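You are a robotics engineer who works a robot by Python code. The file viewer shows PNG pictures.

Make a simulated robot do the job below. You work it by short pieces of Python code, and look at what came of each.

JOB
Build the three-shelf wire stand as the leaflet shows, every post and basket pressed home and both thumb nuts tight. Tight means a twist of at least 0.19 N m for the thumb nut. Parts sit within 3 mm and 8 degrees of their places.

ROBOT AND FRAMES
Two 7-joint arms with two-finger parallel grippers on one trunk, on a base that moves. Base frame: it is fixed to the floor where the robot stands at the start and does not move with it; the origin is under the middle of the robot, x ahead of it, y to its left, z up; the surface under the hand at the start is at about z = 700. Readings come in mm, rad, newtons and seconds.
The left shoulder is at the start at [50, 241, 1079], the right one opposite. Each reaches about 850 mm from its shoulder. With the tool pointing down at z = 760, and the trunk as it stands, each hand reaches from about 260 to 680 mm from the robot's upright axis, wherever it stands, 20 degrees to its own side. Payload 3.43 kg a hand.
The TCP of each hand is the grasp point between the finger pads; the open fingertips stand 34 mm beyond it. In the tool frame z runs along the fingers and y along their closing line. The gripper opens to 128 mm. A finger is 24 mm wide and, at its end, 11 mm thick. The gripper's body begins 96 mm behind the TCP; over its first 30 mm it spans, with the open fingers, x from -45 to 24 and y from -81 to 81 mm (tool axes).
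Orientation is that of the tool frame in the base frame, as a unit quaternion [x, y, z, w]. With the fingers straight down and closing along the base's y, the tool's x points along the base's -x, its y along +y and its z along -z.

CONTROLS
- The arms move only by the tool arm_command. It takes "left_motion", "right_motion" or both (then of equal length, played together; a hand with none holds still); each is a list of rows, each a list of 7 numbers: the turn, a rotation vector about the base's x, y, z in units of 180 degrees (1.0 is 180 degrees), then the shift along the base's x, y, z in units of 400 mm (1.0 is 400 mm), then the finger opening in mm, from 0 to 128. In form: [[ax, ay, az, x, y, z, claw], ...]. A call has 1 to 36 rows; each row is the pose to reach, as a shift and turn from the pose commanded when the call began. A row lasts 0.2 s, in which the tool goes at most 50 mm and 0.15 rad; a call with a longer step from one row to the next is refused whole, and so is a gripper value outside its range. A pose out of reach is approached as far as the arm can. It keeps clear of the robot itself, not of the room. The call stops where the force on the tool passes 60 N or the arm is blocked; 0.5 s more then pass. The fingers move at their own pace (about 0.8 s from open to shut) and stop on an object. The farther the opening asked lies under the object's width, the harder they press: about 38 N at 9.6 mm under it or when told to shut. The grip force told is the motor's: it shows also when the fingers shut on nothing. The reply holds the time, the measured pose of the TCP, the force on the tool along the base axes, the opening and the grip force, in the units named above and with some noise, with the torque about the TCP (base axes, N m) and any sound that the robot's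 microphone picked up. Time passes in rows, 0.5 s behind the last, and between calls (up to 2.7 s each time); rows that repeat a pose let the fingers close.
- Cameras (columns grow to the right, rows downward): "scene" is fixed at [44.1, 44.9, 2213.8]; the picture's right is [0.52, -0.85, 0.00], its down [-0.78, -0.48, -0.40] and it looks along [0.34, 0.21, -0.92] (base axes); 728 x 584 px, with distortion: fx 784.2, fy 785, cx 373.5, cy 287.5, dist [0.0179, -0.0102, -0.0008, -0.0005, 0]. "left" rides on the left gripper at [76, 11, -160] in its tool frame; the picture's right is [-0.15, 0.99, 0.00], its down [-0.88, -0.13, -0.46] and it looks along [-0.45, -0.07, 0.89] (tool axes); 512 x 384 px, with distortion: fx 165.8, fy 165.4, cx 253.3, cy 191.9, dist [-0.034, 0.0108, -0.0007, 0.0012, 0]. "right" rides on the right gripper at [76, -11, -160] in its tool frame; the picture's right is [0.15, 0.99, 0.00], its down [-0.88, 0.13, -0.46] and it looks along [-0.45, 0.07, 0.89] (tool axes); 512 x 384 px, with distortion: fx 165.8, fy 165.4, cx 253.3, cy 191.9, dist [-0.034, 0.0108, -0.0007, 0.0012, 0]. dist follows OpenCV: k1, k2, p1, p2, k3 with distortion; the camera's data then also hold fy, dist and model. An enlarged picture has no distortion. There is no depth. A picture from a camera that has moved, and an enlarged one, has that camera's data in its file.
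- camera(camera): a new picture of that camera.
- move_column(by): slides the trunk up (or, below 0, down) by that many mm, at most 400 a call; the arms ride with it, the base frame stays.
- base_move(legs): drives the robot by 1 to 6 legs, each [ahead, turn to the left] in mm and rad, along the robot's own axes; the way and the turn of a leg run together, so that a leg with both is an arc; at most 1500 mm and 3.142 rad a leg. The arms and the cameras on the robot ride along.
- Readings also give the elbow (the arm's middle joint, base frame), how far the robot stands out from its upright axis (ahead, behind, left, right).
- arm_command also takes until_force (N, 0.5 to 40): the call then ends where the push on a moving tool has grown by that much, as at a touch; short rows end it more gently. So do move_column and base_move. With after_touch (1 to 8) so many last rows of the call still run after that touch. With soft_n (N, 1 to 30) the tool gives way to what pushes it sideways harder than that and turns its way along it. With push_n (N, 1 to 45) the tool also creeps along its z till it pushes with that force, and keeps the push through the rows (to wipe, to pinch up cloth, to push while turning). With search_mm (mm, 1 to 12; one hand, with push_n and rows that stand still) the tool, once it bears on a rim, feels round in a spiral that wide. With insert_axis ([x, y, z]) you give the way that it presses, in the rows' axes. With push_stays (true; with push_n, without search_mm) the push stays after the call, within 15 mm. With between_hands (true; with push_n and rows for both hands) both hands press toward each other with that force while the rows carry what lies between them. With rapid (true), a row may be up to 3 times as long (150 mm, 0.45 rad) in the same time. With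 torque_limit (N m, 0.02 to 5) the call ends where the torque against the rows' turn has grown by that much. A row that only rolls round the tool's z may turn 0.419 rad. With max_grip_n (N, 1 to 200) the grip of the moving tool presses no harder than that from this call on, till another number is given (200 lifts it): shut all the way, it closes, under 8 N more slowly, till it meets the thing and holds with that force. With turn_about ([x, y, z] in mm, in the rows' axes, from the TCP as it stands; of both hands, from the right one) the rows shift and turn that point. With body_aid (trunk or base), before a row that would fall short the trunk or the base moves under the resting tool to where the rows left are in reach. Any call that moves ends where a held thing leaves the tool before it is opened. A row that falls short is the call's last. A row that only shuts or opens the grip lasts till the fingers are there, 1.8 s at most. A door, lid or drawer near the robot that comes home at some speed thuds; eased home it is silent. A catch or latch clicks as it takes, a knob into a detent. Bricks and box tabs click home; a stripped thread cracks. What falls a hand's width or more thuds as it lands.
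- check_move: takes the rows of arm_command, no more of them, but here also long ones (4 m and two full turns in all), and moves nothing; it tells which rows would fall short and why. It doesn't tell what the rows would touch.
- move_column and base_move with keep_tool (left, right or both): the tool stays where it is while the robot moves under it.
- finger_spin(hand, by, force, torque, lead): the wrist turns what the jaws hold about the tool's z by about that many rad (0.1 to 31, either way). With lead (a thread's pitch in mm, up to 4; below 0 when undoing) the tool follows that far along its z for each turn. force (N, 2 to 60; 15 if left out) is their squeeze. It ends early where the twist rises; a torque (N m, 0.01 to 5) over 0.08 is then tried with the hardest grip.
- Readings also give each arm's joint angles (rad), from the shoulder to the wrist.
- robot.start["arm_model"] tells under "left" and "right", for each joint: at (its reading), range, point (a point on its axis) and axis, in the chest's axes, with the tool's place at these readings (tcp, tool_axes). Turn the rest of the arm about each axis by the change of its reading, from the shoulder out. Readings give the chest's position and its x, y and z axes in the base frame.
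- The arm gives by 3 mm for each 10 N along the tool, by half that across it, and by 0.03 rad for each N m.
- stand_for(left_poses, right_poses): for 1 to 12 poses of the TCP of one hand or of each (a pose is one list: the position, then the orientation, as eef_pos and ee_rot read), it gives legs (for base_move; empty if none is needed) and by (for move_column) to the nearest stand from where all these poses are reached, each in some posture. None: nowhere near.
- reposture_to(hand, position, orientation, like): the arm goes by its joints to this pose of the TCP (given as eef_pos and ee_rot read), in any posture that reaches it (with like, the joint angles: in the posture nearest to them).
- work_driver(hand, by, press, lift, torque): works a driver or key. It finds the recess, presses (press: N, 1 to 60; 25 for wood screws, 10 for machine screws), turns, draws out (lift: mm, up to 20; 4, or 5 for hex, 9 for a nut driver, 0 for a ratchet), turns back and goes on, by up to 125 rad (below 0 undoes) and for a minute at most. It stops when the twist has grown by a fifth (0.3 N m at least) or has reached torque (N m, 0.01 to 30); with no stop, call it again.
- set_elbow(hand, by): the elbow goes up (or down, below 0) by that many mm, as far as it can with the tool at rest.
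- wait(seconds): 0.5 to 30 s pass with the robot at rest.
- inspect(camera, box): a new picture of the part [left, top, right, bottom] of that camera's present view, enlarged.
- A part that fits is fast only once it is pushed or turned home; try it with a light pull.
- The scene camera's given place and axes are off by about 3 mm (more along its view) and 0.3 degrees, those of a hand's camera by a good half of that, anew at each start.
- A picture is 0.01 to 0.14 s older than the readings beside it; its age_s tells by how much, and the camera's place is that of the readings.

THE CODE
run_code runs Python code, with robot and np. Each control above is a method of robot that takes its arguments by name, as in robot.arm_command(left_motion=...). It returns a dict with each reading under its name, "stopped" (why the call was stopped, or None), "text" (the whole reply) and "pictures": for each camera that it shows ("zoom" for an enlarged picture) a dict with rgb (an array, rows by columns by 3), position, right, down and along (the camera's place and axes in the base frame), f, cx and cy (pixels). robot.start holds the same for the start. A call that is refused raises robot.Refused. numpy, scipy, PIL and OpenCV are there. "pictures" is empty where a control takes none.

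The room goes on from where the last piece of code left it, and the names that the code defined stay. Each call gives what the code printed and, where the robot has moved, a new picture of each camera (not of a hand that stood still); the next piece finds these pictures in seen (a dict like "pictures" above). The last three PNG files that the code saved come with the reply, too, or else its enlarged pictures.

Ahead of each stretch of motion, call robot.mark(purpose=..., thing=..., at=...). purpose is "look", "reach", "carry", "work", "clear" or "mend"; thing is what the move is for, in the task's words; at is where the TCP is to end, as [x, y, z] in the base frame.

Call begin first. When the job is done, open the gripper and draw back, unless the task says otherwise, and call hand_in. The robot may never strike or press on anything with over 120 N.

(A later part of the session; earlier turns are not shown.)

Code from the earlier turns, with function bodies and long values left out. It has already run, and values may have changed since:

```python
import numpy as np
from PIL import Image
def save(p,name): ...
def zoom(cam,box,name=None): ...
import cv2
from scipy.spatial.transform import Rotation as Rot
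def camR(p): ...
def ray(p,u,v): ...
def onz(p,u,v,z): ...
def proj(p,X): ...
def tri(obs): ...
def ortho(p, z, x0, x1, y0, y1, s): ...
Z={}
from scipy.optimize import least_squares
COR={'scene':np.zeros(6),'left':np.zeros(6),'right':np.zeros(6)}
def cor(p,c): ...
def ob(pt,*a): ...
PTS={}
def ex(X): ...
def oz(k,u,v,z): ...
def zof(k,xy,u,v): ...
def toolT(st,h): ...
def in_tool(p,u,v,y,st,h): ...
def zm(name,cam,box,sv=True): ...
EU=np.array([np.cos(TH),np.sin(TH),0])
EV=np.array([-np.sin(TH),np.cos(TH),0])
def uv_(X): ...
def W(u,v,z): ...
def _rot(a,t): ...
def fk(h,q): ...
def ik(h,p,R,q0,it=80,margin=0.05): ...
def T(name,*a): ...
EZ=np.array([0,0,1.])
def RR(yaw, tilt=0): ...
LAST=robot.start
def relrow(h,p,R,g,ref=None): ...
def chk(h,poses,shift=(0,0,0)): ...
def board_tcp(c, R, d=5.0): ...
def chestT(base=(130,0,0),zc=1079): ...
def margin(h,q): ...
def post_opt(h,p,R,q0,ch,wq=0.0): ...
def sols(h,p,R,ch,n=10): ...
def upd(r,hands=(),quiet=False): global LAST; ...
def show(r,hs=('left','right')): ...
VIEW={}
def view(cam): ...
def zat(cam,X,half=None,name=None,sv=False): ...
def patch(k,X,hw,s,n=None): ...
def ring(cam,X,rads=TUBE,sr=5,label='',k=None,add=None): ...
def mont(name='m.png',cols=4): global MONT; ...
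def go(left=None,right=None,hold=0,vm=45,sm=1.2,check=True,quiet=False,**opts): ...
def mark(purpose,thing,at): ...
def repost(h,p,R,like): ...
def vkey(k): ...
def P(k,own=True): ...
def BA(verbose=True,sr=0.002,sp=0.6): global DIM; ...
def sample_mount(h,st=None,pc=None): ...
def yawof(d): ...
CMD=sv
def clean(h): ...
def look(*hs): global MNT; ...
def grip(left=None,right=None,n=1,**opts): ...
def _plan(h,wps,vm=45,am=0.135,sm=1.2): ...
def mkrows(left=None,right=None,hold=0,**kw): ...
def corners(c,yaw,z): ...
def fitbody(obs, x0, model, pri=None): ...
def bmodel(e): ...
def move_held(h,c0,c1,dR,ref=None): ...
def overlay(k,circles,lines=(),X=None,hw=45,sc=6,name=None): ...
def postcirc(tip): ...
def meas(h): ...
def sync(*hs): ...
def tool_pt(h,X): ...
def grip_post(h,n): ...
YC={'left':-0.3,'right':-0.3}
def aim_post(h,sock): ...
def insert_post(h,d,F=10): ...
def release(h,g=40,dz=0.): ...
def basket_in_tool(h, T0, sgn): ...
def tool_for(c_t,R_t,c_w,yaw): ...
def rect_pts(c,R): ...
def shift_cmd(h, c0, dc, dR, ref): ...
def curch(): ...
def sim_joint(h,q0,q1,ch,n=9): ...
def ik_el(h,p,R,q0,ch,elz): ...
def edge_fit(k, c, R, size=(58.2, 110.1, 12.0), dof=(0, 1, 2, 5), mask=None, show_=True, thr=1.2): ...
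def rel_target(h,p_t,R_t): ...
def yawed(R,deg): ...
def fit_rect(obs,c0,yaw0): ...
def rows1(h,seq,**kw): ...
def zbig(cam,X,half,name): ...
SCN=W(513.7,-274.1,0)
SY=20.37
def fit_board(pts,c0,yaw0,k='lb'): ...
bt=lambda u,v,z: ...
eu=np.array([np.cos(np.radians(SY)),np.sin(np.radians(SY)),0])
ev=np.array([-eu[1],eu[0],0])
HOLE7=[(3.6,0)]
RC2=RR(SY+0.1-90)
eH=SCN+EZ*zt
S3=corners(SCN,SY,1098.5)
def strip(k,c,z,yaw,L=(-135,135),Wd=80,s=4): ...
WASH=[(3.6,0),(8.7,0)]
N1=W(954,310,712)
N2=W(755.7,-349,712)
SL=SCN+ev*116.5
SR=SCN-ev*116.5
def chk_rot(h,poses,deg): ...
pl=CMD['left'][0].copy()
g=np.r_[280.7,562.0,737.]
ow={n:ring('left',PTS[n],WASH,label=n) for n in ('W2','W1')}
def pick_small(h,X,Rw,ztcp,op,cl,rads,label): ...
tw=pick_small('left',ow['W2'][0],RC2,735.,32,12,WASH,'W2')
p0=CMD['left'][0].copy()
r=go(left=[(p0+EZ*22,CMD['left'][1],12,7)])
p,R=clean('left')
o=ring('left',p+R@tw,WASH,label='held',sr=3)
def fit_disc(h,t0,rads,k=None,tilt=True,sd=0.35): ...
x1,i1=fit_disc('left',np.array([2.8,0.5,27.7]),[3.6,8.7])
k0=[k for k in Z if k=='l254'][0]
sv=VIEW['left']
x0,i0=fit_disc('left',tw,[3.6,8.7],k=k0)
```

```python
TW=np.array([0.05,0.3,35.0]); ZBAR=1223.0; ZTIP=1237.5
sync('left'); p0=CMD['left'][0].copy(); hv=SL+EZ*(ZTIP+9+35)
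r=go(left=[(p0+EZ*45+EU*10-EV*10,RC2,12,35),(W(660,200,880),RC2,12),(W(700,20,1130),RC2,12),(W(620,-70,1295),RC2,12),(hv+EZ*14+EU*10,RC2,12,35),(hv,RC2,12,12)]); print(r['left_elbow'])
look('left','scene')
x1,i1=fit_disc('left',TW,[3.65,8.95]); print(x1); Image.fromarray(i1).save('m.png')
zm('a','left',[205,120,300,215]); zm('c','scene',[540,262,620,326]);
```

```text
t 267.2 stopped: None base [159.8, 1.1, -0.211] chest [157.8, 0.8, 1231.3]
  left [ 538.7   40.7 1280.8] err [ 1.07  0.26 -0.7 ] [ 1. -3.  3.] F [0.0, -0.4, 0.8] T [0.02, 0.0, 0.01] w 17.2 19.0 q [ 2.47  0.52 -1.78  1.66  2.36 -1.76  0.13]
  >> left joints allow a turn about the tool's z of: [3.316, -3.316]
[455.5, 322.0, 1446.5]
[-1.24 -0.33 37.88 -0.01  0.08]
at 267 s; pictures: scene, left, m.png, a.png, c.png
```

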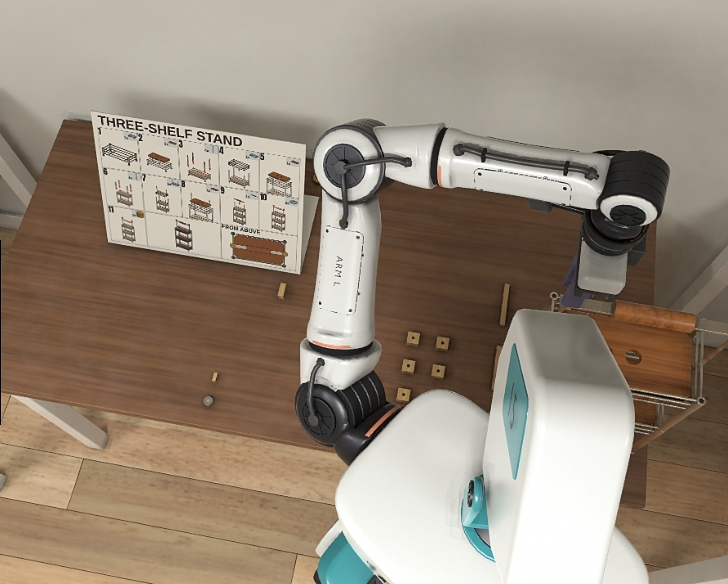

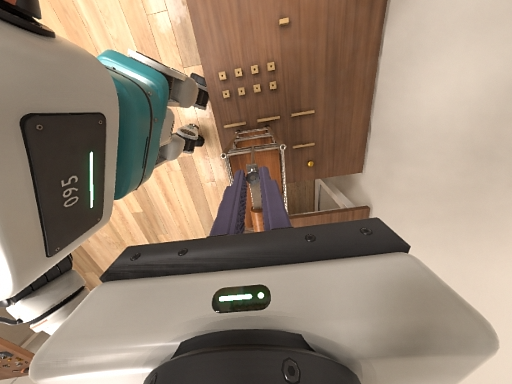

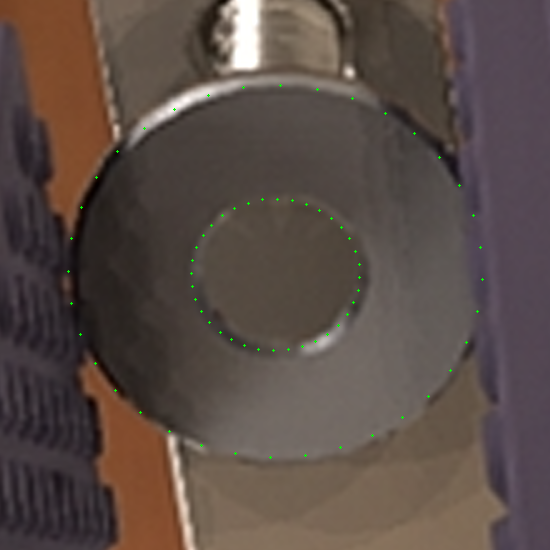

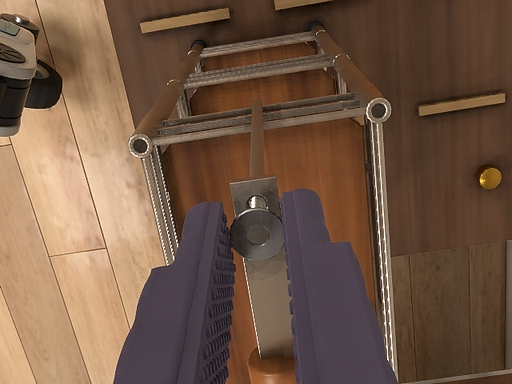

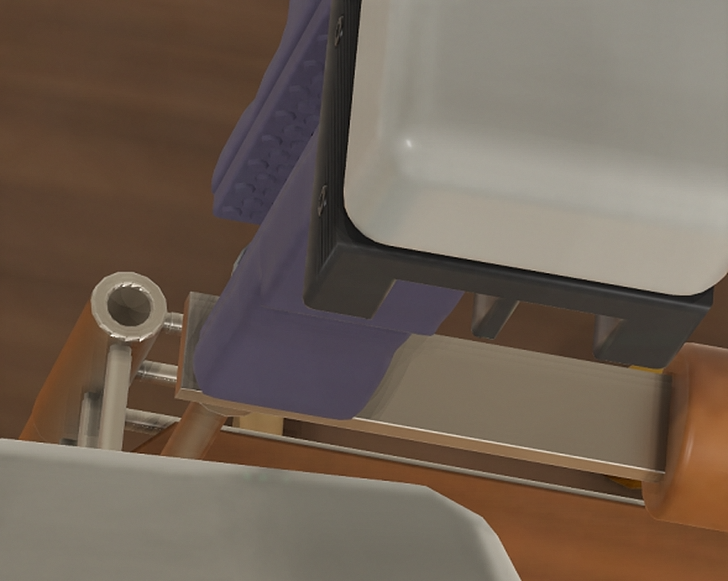

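```python
p,R=clean('left')
oo={n:ring('left',S3[n],label=n,sr=5) for n in ('nl','fl')}
cs,ys=fit_rect([(n,)+oo[n][1:] for n in oo],SCN+EZ*1099,SY); print(uv_(cs),cs[2],ys)
a=corners(cs,ys,cs[2]); st=(a['nl']+a['fl'])/2+ev*3.2; print('stud by tubes',uv_(st))
for dz in (122.4,123.4,124.4):
    o=ring('left',np.r_[st[:2],cs[2]+dz],HOLE7,label='bar',sr=2); print(dz,uv_(o[0]))
mont(cols=5)
for z in (33,35,37):
    o_,d_=np.array(cor(VIEW['left'],COR['left'])['position']),None
    w=p+R@x1[:3]; zz=(p+R@np.array([0,0,z]))[2]; w=o_+(w-o_)*(zz-o_[2])/(w[2]-o_[2]); print(z,uv_(w),w[2],tool_pt('left',w))
```

```text
rect res [ 0.  0. -0. -0.]
[ 515.37 -274.2 ] 1097.2052056169903 20.450562468324378
stud by tubes [ 517.1  -157.67]
122.4 [ 516.23 -159.21]
123.4 [ 516.32 -158.98]
124.4 [ 516.34 -158.59]
33 [ 516.71 -158.87] 1247.905783962824 [ 0.73 -0.02 33.  ]
35 [ 516.58 -159.67] 1245.9057879240318 [-0.08 -0.15 35.  ]
37 [ 516.45 -160.47] 1243.9057918852395 [-0.88 -0.27 37.  ]
at 267 s; pictures: m.png
```

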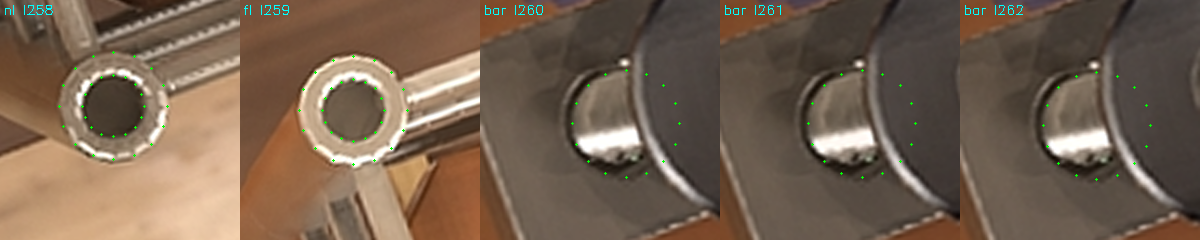

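```python
p1=CMD['left'][0]+0.2*EU+1.7*EV; R1=CMD['left'][1]
mark('work','washer',p1-EZ*23)
r=go(left=[(p1-EZ*4,R1,12,3),(p1-EZ*27,R1,12,3)],until_force=3)
look('left'); print(clean('left')[0]-p); zm('a','left',[220,145,290,200]);
```

```text
t 269.0 stopped: stopped in row 6 (left hand): the force on the tool changed by as much as was asked; the commanded pose now lies on the row's line, as far along as the tool got base [159.9, 1.1, -0.211] chest [157.7, 0.8, 1231.3]
  left [ 538.5   44.2 1273. ] err [0. 0. 0.] [0. 0. 0.] F [0.6, 0.9, -1.0] T [-0.02, 0.02, -0.02] w 15.8 15.7 q [ 2.46  0.53 -1.78  1.69  2.35 -1.74  0.14]
  >> left joints allow a turn about the tool's z of: [3.316, -3.316]
  >> stopped in row 6 (left hand): the force on the tool changed by as much as was asked; the commanded pose now lies on the row's line, as far along as the tool got
[-1.39  4.73 -8.  ]
at 269 s; pictures: scene, left, a.png
```

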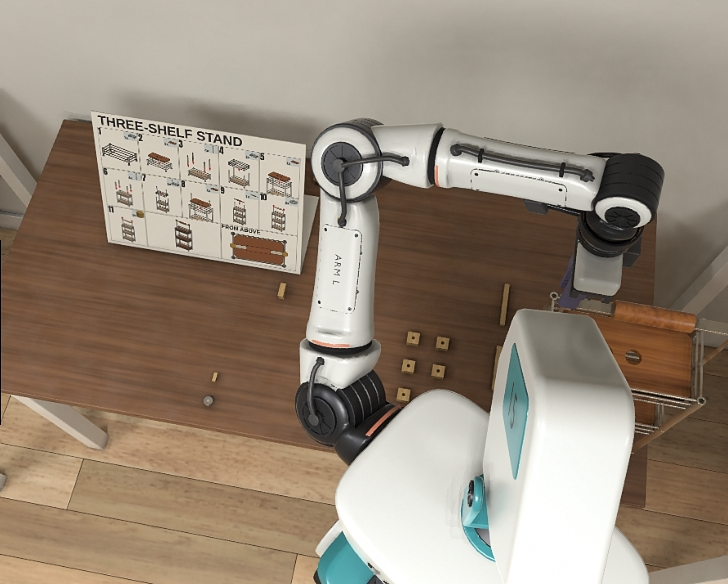

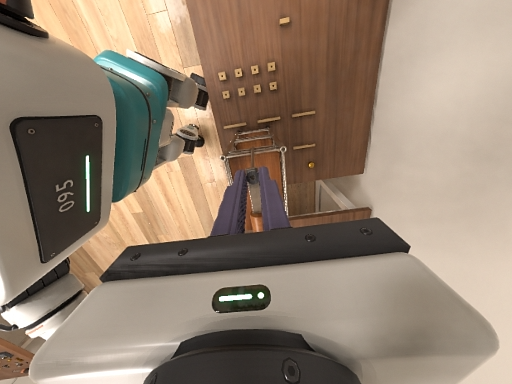

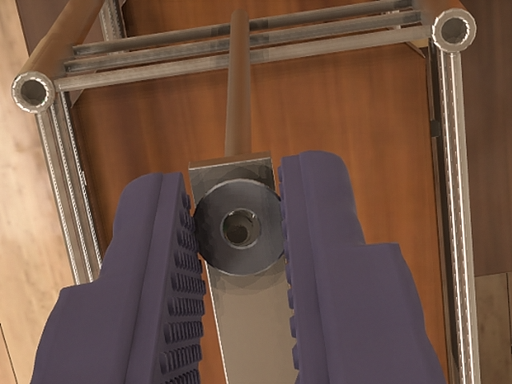

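```python
p,R=clean('left')
x2,i2=fit_disc('left',TW,[3.65,8.95]); print(x2); Image.fromarray(i2).save('m.png')
k=zat('left',p+R@TW,half=21,name='b',sv=True)
look('scene'); zm('c','scene',[555,285,590,313]);
oo={n:ring('left',S3[n],label=n,sr=6) for n in ('nl','fl')}; MONT=[]
cs,ys=fit_rect([(n,)+oo[n][1:] for n in oo],SCN+EZ*1099,SY); print(uv_(cs),cs[2],ys)
a=corners(cs,ys,cs[2]); st=(a['nl']+a['fl'])/2+ev*3.2; print('stud by tubes',tool_pt('left',st+EZ*138))
```

```text
[-1.07  0.   39.5   0.23 -0.17]
rect res [ 0.  0.  0. -0.]
[ 514.51 -271.74] 1096.9988723887823 20.342056000419063
stud by tubes [-0.6  -0.63 37.91]
at 269 s; pictures: m.png, b.png, c.png
```

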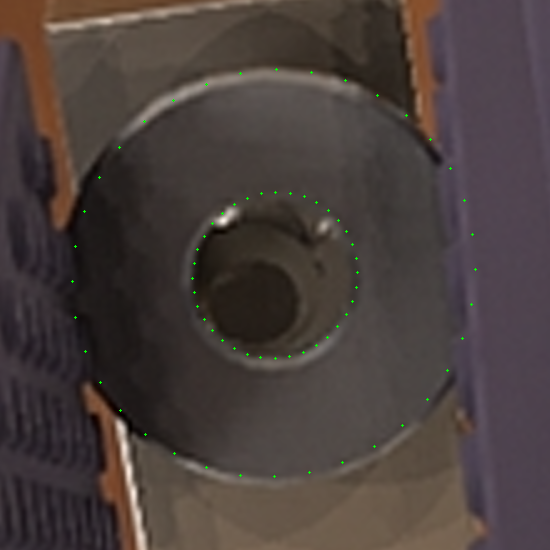

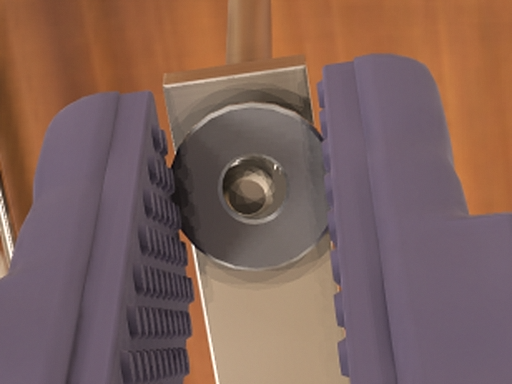

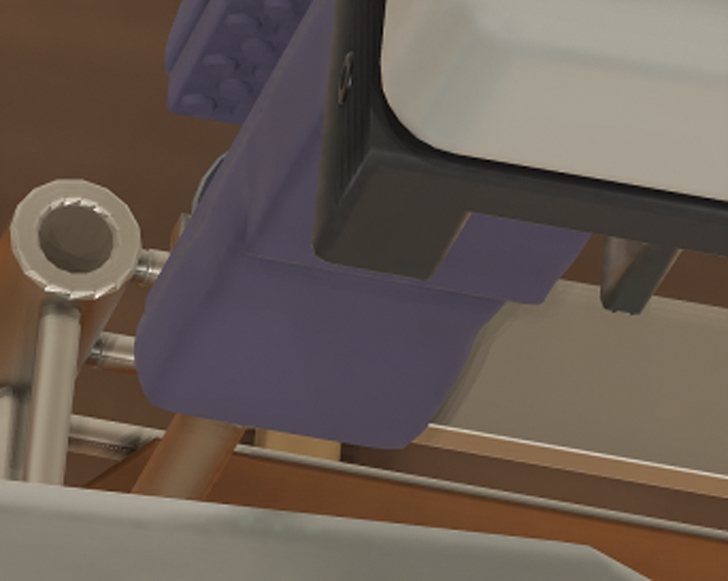

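```python
d=R@np.array([-1.4,-0.8,0]); R1=CMD['left'][1]; p1=CMD['left'][0]+d
r=go(left=[(p1+EZ*0.3,R1,12,1.5),(p1-EZ*5,R1,12,2)],until_force=2.5)
look('left'); print(clean('left')[0]-p); k=zat('left',clean('left')[0]+R@TW,half=21,name='b',sv=True)
```

```text
t 270.8 stopped: stopped in row 6 (left hand): the force on the tool changed by as much as was asked; the commanded pose now lies on the row's line, as far along as the tool got base [159.9, 1.1, -0.211] chest [157.7, 0.8, 1231.3]
  left [ 538.2   41.9 1271.2] err [0. 0. 0.] [0. 0. 0.] F [-0.3, 0.5, -1.9] T [0.01, -0.02, 0.02] w 15.8 15.4 q [ 2.45  0.53 -1.78  1.69  2.35 -1.74  0.14]
  >> left joints allow a turn about the tool's z of: [3.316, -3.316]
  >> stopped in row 6 (left hand): the force on the tool changed by as much as was asked; the commanded pose now lies on the row's line, as far along as the tool got
[-1.26 -1.43 -2.  ]
at 271 s; pictures: scene, b.png
```

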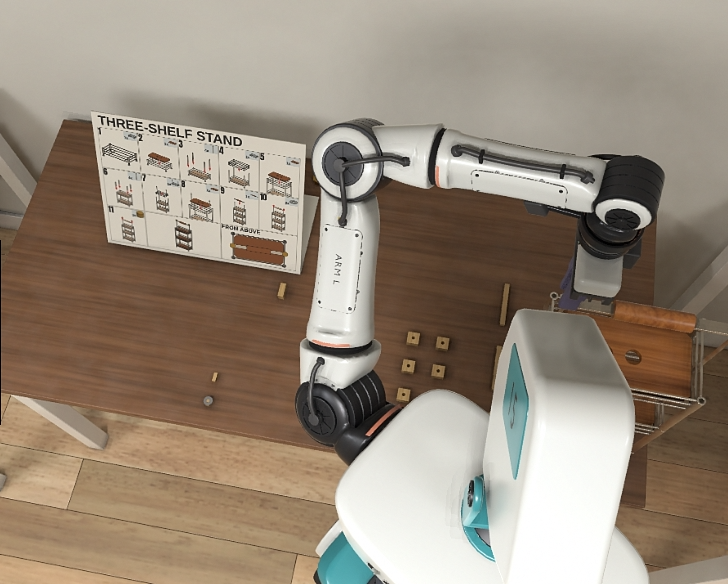

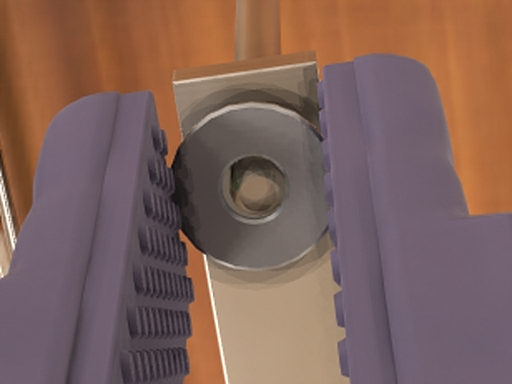

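```python
import inspect as _i
look('left','scene')
p,R=clean('left'); print(p)
k=zbig('left',p+R@np.array([0,0,38]),28,'w_a')
k=zbig('left',p+R@np.array([0,0,38]),70,'w_b')
save(VIEW['left'],'w_c.png')
```

```text
[ 536.71   42.29 1270.91]
at 271 s; pictures: w_a.png, w_b.png, w_c.png
```

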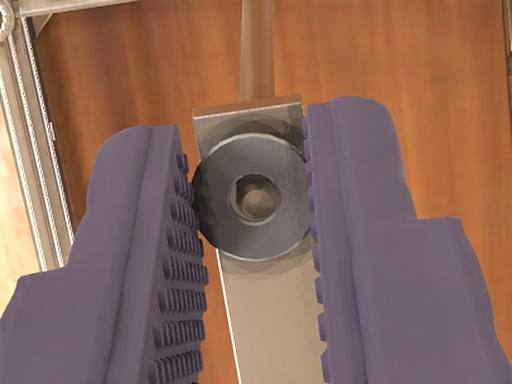

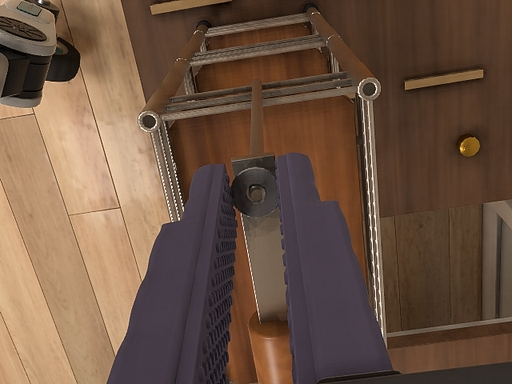

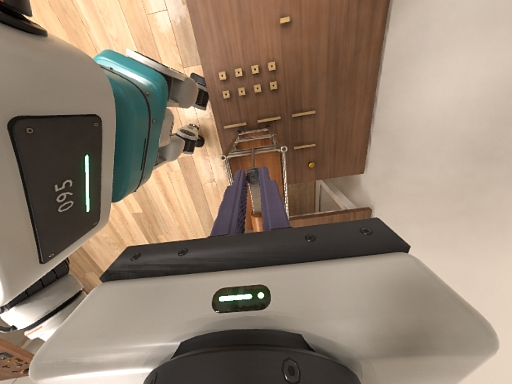

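```python
mark('carry','washer',CMD['left'][0]-EZ*6)
r=go(left=[(CMD['left'][0]-EZ*6,CMD['left'][1],12,2)],until_force=6)
print(r['stopped'])
look('left'); p,R=clean('left'); print(p)
k=zbig('left',p+R@np.array([0,0,38]),28,'w_a')
```

```text
t 272.1 stopped: None base [159.9, 1.1, -0.211] chest [157.8, 0.8, 1231.3]
  left [ 538.2   40.1 1266.5] err [ 0.  -1.8  1.3] [1. 2. 0.] F [0.1, 0.1, 1.0] T [0.0, 0.01, -0.01] w 15.8 15.4 q [ 2.44  0.53 -1.78  1.7   2.34 -1.73  0.15]
  >> left joints allow a turn about the tool's z of: [3.316, -3.316]
None
[ 536.74   41.55 1267.09]
at 272 s; pictures: scene, left, w_a.png
```

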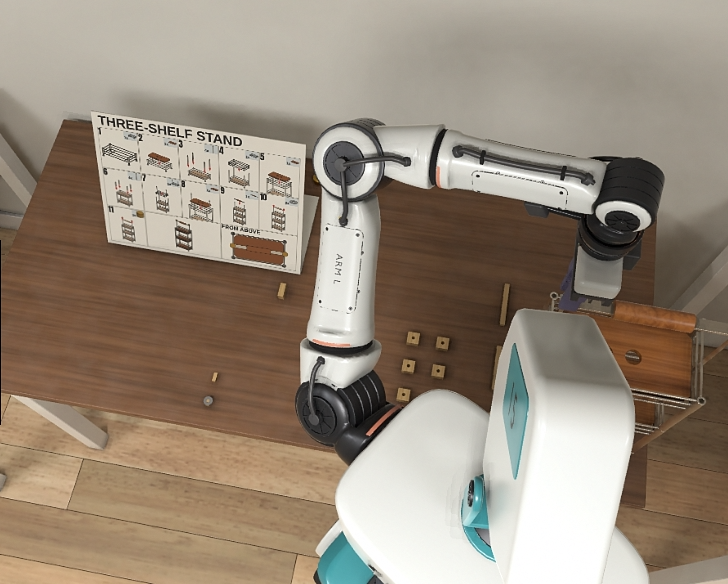

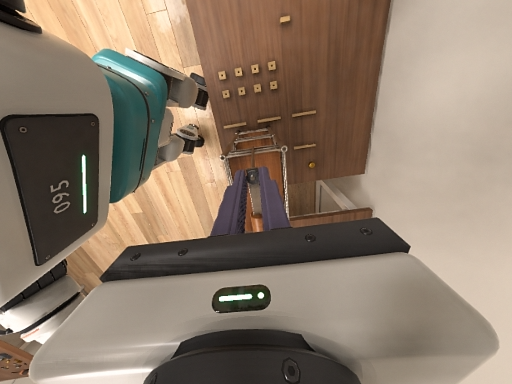

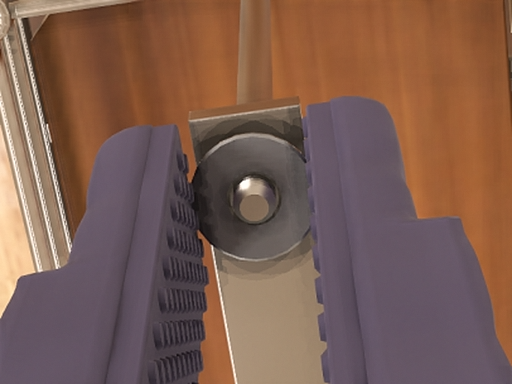

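```python
mark('carry','washer',CMD['left'][0]-EZ*5)
r=go(left=[(CMD['left'][0]-EZ*5,CMD['left'][1],12,2.5)],until_force=6)
look('left'); p,R=clean('left'); print(p)
k=zbig('left',p+R@np.array([0,0,38]),28,'w_a')
if not r['stopped']:
    mark('clear','washer',CMD['left'][0])
    release('left',32)
    p,R=clean('left'); print(p)
    k=zbig('left',p+R@np.array([0,0,38]),28,'w_b')
```

```text
t 273.1 stopped: None base [159.9, 1.1, -0.211] chest [157.7, 0.8, 1231.3]
  left [ 537.4   41.4 1261.6] err [-0.8 -0.5  1.4] [-2.  1.  0.] F [0.3, 0.3, 0.1] T [0.02, -0.04, 0.01] w 15.8 15.7 q [ 2.44  0.54 -1.78  1.72  2.33 -1.72  0.15]
  >> left joints allow a turn about the tool's z of: [3.316, -3.316]
[ 537.4    41.7  1263.12]
[ 537.49   41.7  1263.  ]
at 274 s; pictures: scene, left, w_a.png, w_b.png
```

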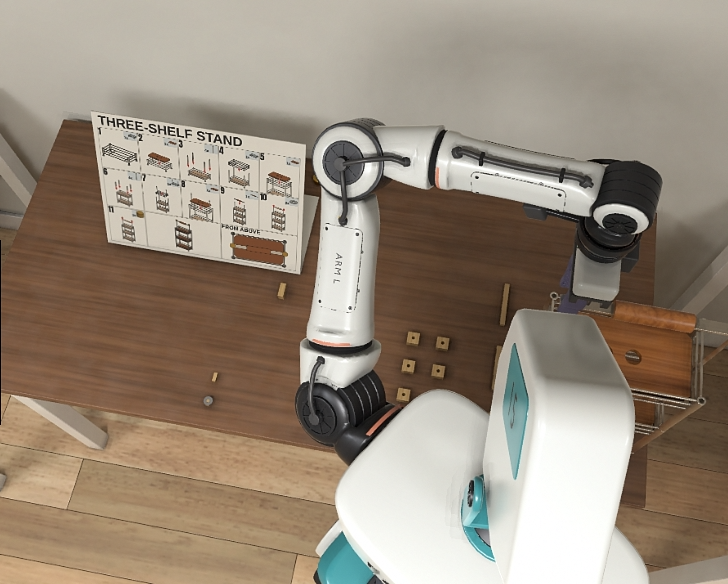

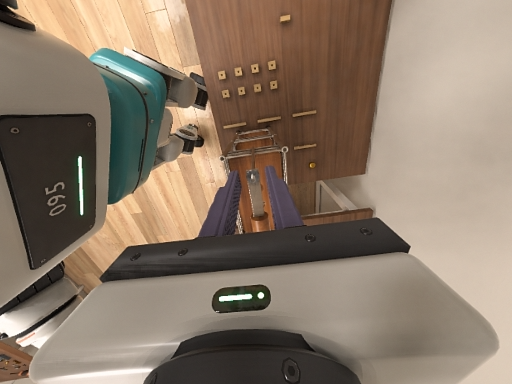

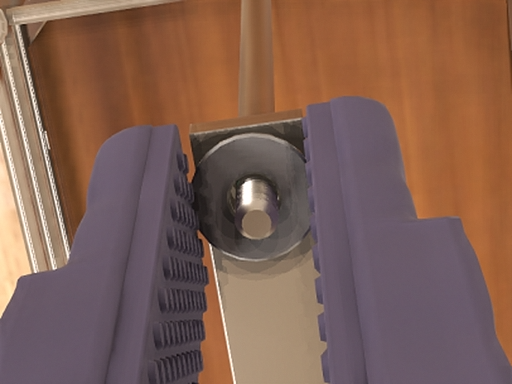

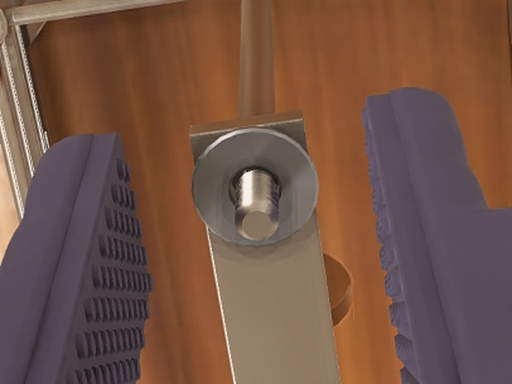

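```python
MONT.clear()
x,im=fit_disc('left',np.array([0,0.,41]),[8.95],tilt=False); print(x); 
p,R=clean('left'); WL=p+R@x[:3]; print('washer',WL)
x2,im2=fit_disc('left',np.array([0,0.,28]),[2.0],tilt=False); print(x2,p+R@x2[:3])
from PIL import Image
Image.fromarray(np.hstack([im,im2])).save('fit.png')
print(LAST['text'])
print([n for n in ('W1','W2','N1','N2','YC','RC2','SL','SR') if n in globals()])
print(W1,W2,N1,N2,YC,yawof(RC2),SL,SR)
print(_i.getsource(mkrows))
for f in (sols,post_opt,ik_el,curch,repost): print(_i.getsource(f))
```

```text
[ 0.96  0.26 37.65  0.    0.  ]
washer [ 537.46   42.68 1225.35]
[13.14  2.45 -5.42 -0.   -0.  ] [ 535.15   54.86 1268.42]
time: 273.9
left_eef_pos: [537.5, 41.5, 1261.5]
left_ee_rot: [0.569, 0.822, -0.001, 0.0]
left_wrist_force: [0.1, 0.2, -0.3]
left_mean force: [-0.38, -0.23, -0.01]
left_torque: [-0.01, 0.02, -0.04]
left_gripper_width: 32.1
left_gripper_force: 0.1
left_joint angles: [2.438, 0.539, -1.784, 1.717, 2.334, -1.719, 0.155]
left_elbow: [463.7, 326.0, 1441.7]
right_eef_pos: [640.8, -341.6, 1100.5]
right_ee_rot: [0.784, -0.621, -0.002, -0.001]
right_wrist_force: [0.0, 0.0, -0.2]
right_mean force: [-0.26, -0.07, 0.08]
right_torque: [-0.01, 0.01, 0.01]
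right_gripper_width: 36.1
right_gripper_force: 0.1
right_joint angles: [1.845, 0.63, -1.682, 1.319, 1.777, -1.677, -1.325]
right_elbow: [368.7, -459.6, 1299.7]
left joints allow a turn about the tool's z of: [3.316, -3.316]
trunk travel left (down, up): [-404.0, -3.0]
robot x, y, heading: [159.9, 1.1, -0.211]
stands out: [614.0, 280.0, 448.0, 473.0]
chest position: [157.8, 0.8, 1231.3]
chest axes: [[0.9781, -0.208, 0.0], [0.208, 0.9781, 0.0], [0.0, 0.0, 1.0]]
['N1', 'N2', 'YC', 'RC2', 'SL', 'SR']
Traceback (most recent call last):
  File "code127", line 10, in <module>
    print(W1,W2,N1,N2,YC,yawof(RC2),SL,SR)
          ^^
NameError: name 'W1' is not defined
at 274 s; pictures: fit.png
```

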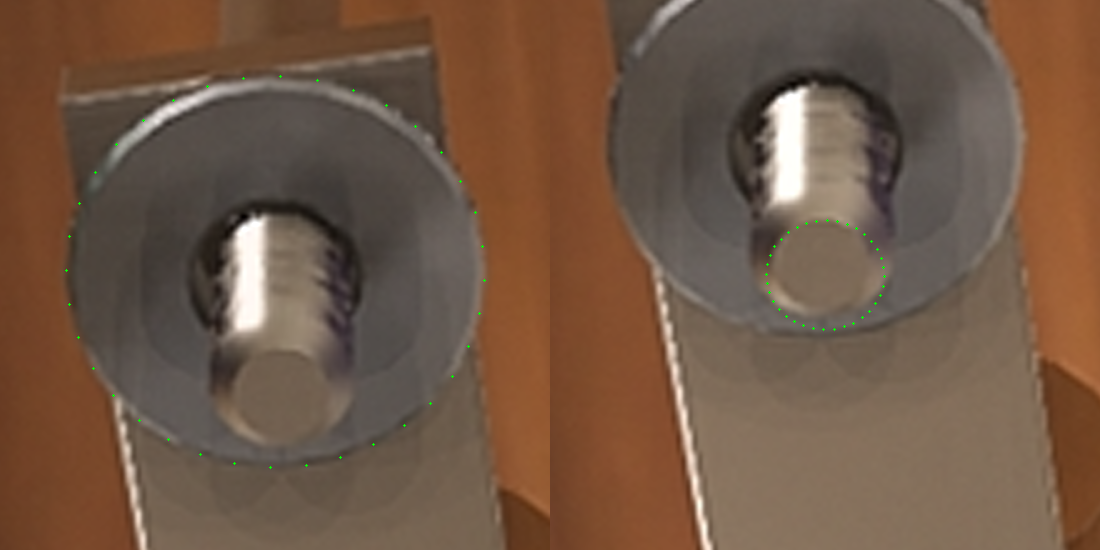

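```python
print(N1,N2,YC,yawof(RC2),SL,SR)
W1=np.array([234,543.8,706.3])
MONT.clear(); o=ring('scene',W1,WASH,label='W1'); print(o); mont()
route=[(CMD['left'][0]+EZ*25,RC2),(W(640,-130,1295),RC2),(W(710,20,1100),RC2),(W(660,200,880),RC2),(W1+EZ*100,RC2),(np.r_[W1[:2],762],RC2),(np.r_[W1[:2],735],RC2)]
print(chk('left',route)); print(uv_(W1))
```

```text
[776.23 635.37 712.  ] [830.85 -50.65 712.  ] {'left': 0.0, 'right': 1.2} [110.47  20.47   0.  ] [537.63  40.44   0.  ] [ 618.73 -177.99    0.  ]
(array([233.88, 544.05, 706.3 ]), 's275', np.float64(362.1951826613757), np.float64(290.8970670464448))
every row is in reach
[415.55 421.65]
at 274 s; pictures: scene, m.png
```

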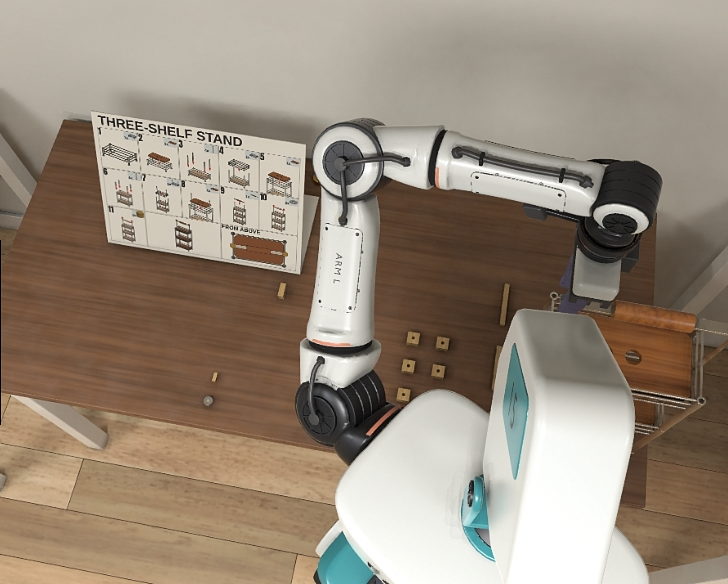

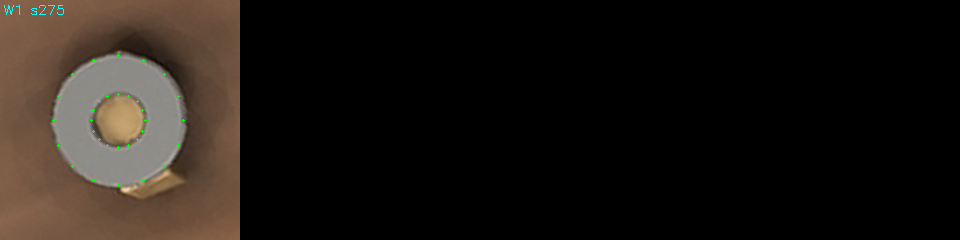

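```python
mark('reach','washer',np.r_[W1[:2],735])
r=go(left=[(CMD['left'][0]+EZ*28,RC2,32,14),(W(640,-130,1295),RC2,32),(W(710,20,1100),RC2,32),(W(660,200,880),RC2,32),(W1+EZ*120,RC2,32),(np.r_[W1[:2],762],RC2,32,22)])
look('left'); MONT.clear()
o=ring('left',W1,WASH,label='W1',sr=6); print(o); W1o=o
x,im=fit_disc('left',tool_pt('left',o[0]),[3.65,8.95],tilt=False); p,R=clean('left'); print(x,p+R@x[:3]); Image.fromarray(im).save('fit.png'); mont()
```

```text
t 280.1 stopped: None base [159.9, 1.1, -0.211] chest [157.8, 0.8, 1231.1]
  left [236.7 543.9 762.5] err [2.7 0.1 0.5] [-2.  1. -7.] F [0.2, 0.9, -0.6] T [0.0, 0.02, -0.01] w 32.1 0.0 q [ 1.17  2.2  -2.49  1.86  1.42 -0.32 -1.36]
  >> left joints allow a turn about the tool's z of: [4.887, -4.538]
(array([235.5 , 544.05, 706.3 ]), 'l276', np.float64(261.5038269661461), np.float64(189.9062525984678))
[-0.98 -0.76 57.56 -0.    0.  ] [235.64 543.27 704.31]
at 280 s; pictures: scene, left, fit.png, m.png
```

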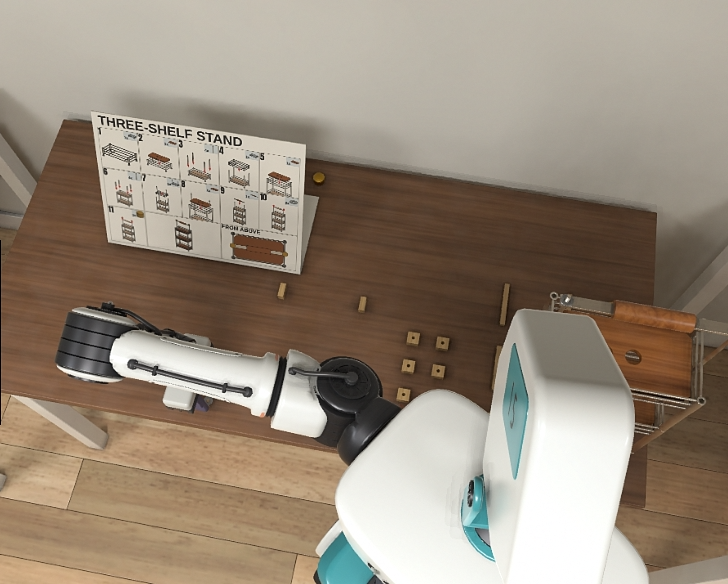

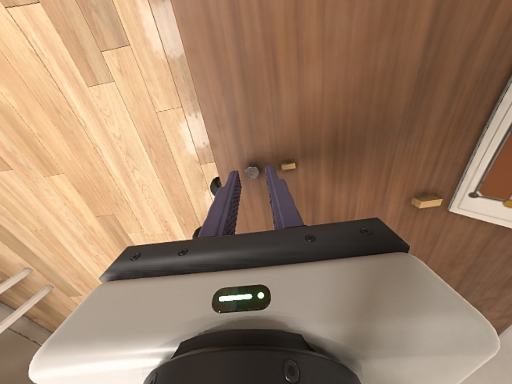

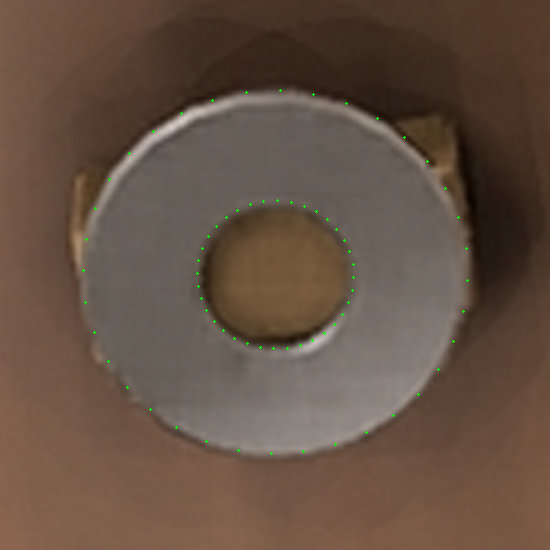

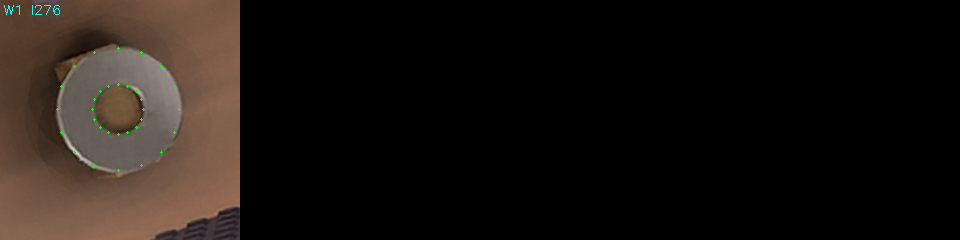

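```python
zm('ped2','left',[274,155,304,178]); zm('ped1','left',[237,161,267,184]); zm('ped3','scene',[192,365,232,412])
```

```text
at 280 s; pictures: ped2.png, ped1.png, ped3.png
```

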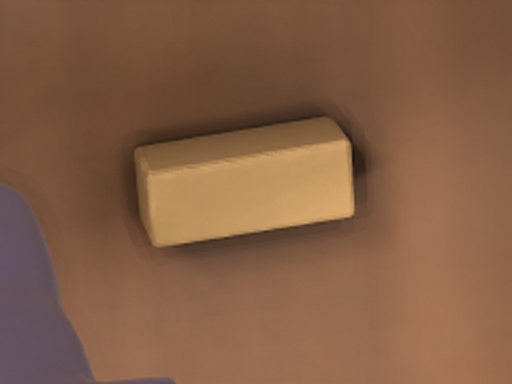

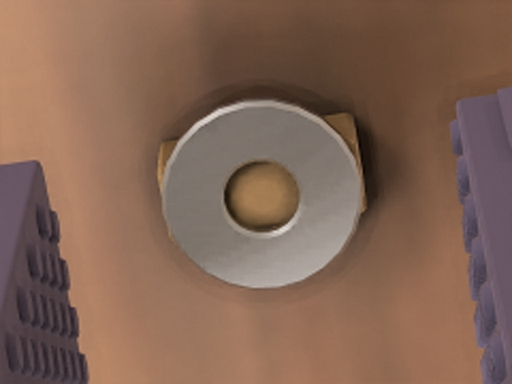

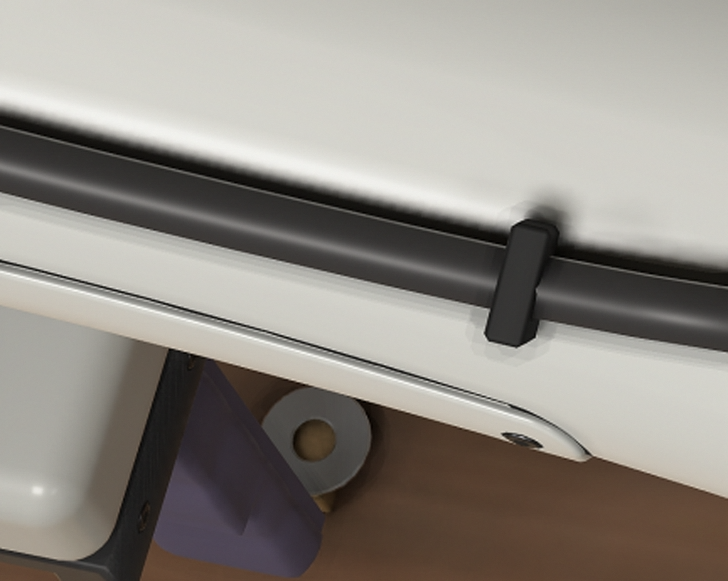

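```python
RW1=RR(-159.5)
pg,Rg=rel_target('left',np.r_[W1o[0][:2],750.],RW1)
mark('reach','washer',np.r_[W1o[0][:2],735])
r=go(left=[(pg,Rg,32)])
look('left'); MONT.clear()
o=ring('left',W1o[0],WASH,label='W1',sr=6); print(o, tool_pt('left',o[0])); W1o=o
x,im=fit_disc('left',tool_pt('left',o[0]),[3.65,8.95],tilt=False); p,R=clean('left'); print(x,p+R@x[:3]); Image.fromarray(im).save('fit.png')
```

```text
t 283.1 stopped: None base [159.8, 1.1, -0.211] chest [157.8, 0.8, 1231.3]
  left [234.6 543.2 749.6] err [ 1.16 -0.19 -0.53] [ 3. -3. -4.] F [0.3, -0.1, 0.1] T [-0.01, 0.04, 0.01] w 32.1 0.0 q [ 0.92  1.97 -2.48  1.84  0.96 -0.05 -2.28]
  >> left joints allow a turn about the tool's z of: [3.142, -6.109]
(array([235.25, 545.17, 706.3 ]), 'l278', np.float64(251.1306862537362), np.float64(190.06257805570587)) [ 1.02  1.3  43.94]
[-1.12  1.   49.58 -0.   -0.  ] [233.15 544.73 700.65]
at 283 s; pictures: scene, left, fit.png
```

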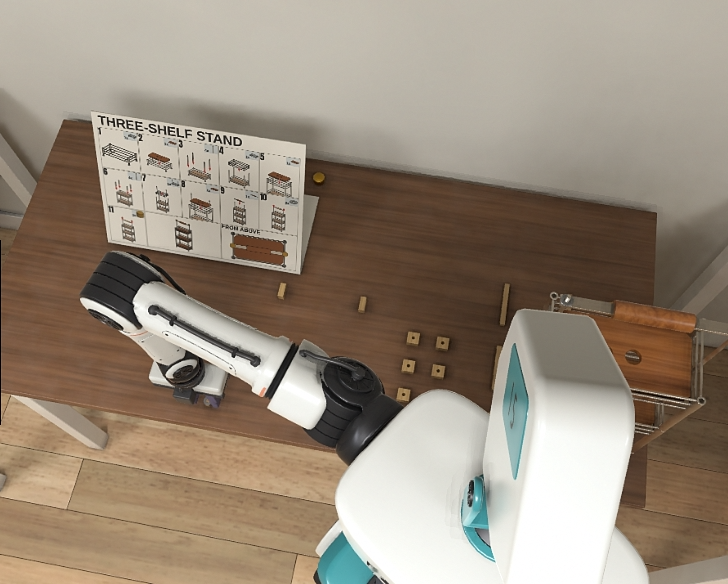

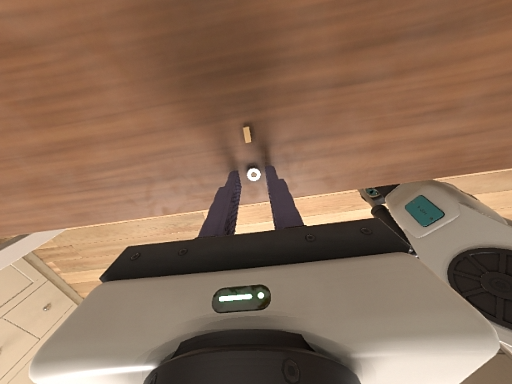

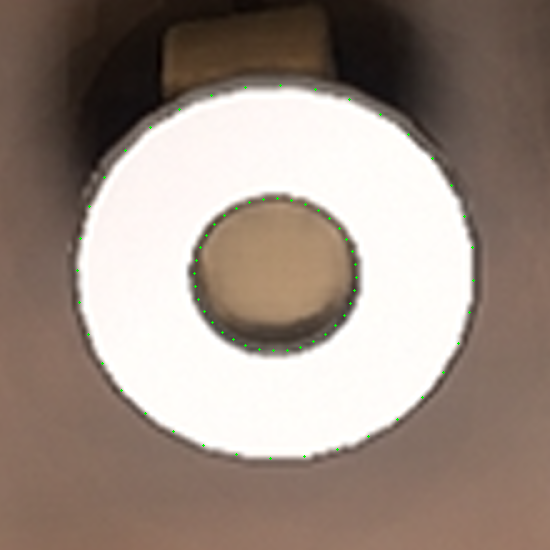

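```python
MONT.clear()
pg,Rg=rel_target('left',np.r_[234.8,544.8,735.],RW1)
r=go(left=[(pg,Rg,32,4)],until_force=5)
look('left'); o=ring('left',W1o[0],WASH,label='W1',sr=4); t=tool_pt('left',o[0]); print('in tool',t,clean('left')[0])
assert abs(t[1])<2.5 and not r['stopped']
d=clean('left')[1]@np.array([0,t[1],0])
r=robot.arm_command(left_motion=[[0,0,0,*[float(x) for x in d/400],12.]]*4); CMD['left'][0]=CMD['left'][0]+d; CMD['left'][2]=12; upd(r,quiet=True); show(r,['left'])
look('left'); p,R=clean('left'); zbig('left',p+R@np.array([0,0,30]),28,'w_a')
```

```text
t 284.8 stopped: None base [159.9, 1.1, -0.211] chest [157.5, 0.8, 1231.3]
  left [235.  542.7 735.2] err [0.51 0.39 0.31] [ 2.  2. -3.] F [0.6, 0.4, -0.2] T [0.0, -0.02, 0.01] w 32.1 0.1 q [ 0.97  1.92 -2.55  1.8   0.55 -0.04 -1.84]
  >> left joints allow a turn about the tool's z of: [3.142, -4.712]
in tool [ 0.77  0.12 29.33] [235.1  543.4  735.64]
t 286.2 stopped: None base [159.9, 1.1, -0.211] chest [157.8, 0.8, 1231.3]
  left [235.  542.8 735.2] err [0.47 0.6  0.31] [ 2.  2. -3.] F [-0.3, 0.0, 0.0] T [0.01, 0.0, 0.0] w 17.0 18.6 q [ 0.97  1.92 -2.55  1.8   0.55 -0.04 -1.84]
  >> left joints allow a turn about the tool's z of: [3.142, -4.887]
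at 286 s; pictures: scene, left, w_a.png
```

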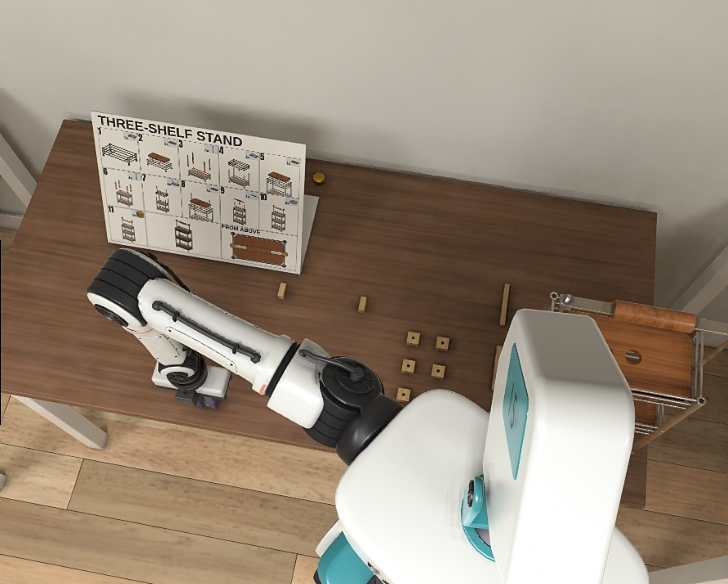

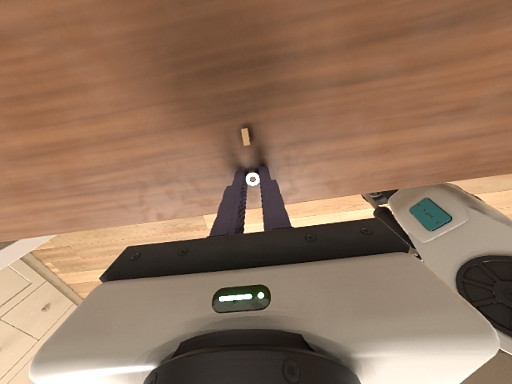

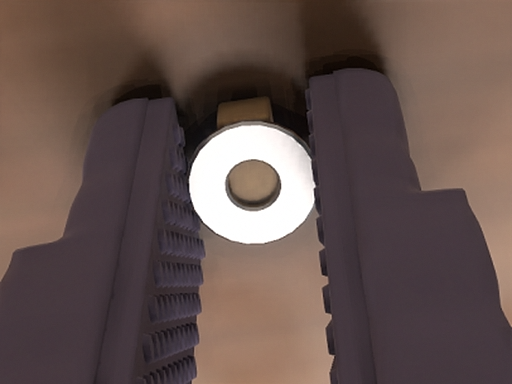

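```python
look('right','scene')
zm('r_full','right',[0,0,512,384])
# draw where the stand would be, relative to the robot, after the base has turned
pc=VIEW['scene']; im=pc['rgb'].astype(np.uint8).copy()
b=np.array([*LAST['robot x, y, heading'][:2],0])
for deg,col in ((0,(0,255,0)),(-33,(255,0,0)),(-50,(0,0,255))):
    Rz=Rot.from_euler('z',-deg,degrees=True).as_matrix()
    for z in (1219,1098,934):
        pts=np.array([b+Rz@(np.r_[SCN[:2],z]+eu*a*66+ev*c*118-b) for a,c in ((-1,-1),(-1,1),(1,1),(1,-1))])
        q=proj(pc,pts); cv2.polylines(im,[q.round().astype(np.int32)],True,col,2 if z==1219 else 1)
Image.fromarray(im).save('clr.png')
```

```text
at 286 s; pictures: r_full.png, clr.png
```

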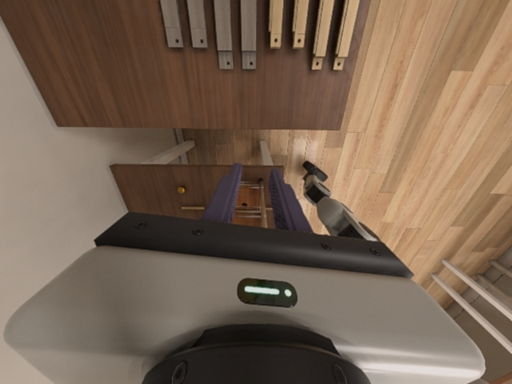

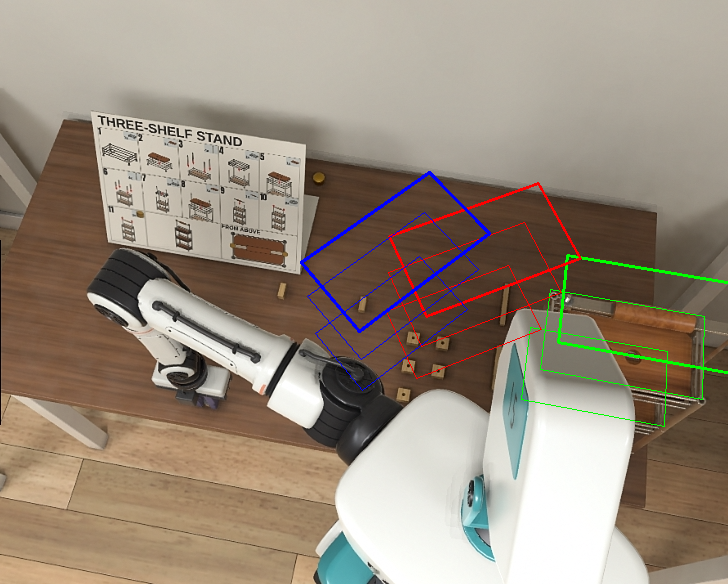

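```python
def pose7(p,R): return [float(x) for x in np.r_[p,Rot.from_matrix(R).as_quat()]]
T={'SRh':np.r_[SR[:2],1292],'SLh':np.r_[SL[:2],1292],'N1':np.r_[N1[:2],735],'N1h':np.r_[N1[:2],790],'N2':np.r_[N2[:2],735]}
for keys in (('SRh','N2'),('SLh','N1','N1h'),('SRh','N2','SLh','N1','N1h'),('N1','N1h')):
    r_=robot.stand_for(left_poses=[pose7(T[k],RR(-100)) for k in keys]); print(keys,r_['text'])
# reach map
def reach(p,base,zc,yaw=None):
    ch=chestT(base,zc); best=(1e9,None,None)
    for q0 in ([2.4,0.5,-1.8,1.7,2.3,-1.7,0.1],[1.5,1.2,-2.0,1.0,1.8,-1.2,0],[1.0,1.9,-2.5,1.2,1.4,-0.8,-1]):
        q,e,c,el=post_opt('left',p,RR(-100 if yaw is None else yaw),q0,ch)
        if e<best[0]-0.2: best=(e,q,el)
    return best
for z,zc in ((735,1231),(735,1079),(735,1000),(1292,1231),(1265,1231)):
    out=[]
    for d in (400,440,480,520,560,580,600,620,640):
        e,q,el=reach(np.array([50+d*0.94,241+d*0.34,z]),(0,0,0),zc,-90); out.append((d,round(e,1)))
    print(z,zc,out)
```

```text
('SRh', 'N2') legs: [[0.0, -1.107], [167.7, 0.0], [0.0, 0.583]]
by: -100.0
('SLh', 'N1', 'N1h') legs: None
by: None
('SRh', 'N2', 'SLh', 'N1', 'N1h') legs: None
by: None
('N1', 'N1h') legs: [[0.0, -0.983], [-270.4, 0.0], [0.0, 0.459]]
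by: -200.0
735 1231 [(400, np.float64(0.0)), (440, np.float64(0.0)), (480, np.float64(0.0)), (520, np.float64(0.0)), (560, np.float64(4.8)), (580, np.float64(19.6)), (600, np.float64(34.5)), (620, np.float64(49.5)), (640, np.float64(64.7))]
735 1079 [(400, np.float64(0.0)), (440, np.float64(0.0)), (480, np.float64(0.0)), (520, np.float64(0.0)), (560, np.float64(0.0)), (580, np.float64(0.0)), (600, np.float64(0.1)), (620, np.float64(14.0)), (640, np.float64(29.6))]
735 1000 [(400, np.float64(0.0)), (440, np.float64(0.0)), (480, np.float64(0.0)), (520, np.float64(0.0)), (560, np.float64(0.0)), (580, np.float64(0.0)), (600, np.float64(0.0)), (620, np.float64(7.1)), (640, np.float64(22.8))]
1292 1231 [(400, np.float64(0.0)), (440, np.float64(0.0)), (480, np.float64(0.0)), (520, np.float64(0.1)), (560, np.float64(18.3)), (580, np.float64(32.6)), (600, np.float64(47.0)), (620, np.float64(61.4)), (640, np.float64(75.8))]
1265 1231 [(400, np.float64(0.0)), (440, np.float64(0.0)), (480, np.float64(0.0)), (520, np.float64(0.0)), (560, np.float64(8.2)), (580, np.float64(22.9)), (600, np.float64(37.5)), (620, np.float64(52.1)), (640, np.float64(66.7))]
at 286 s; pictures: scene
```

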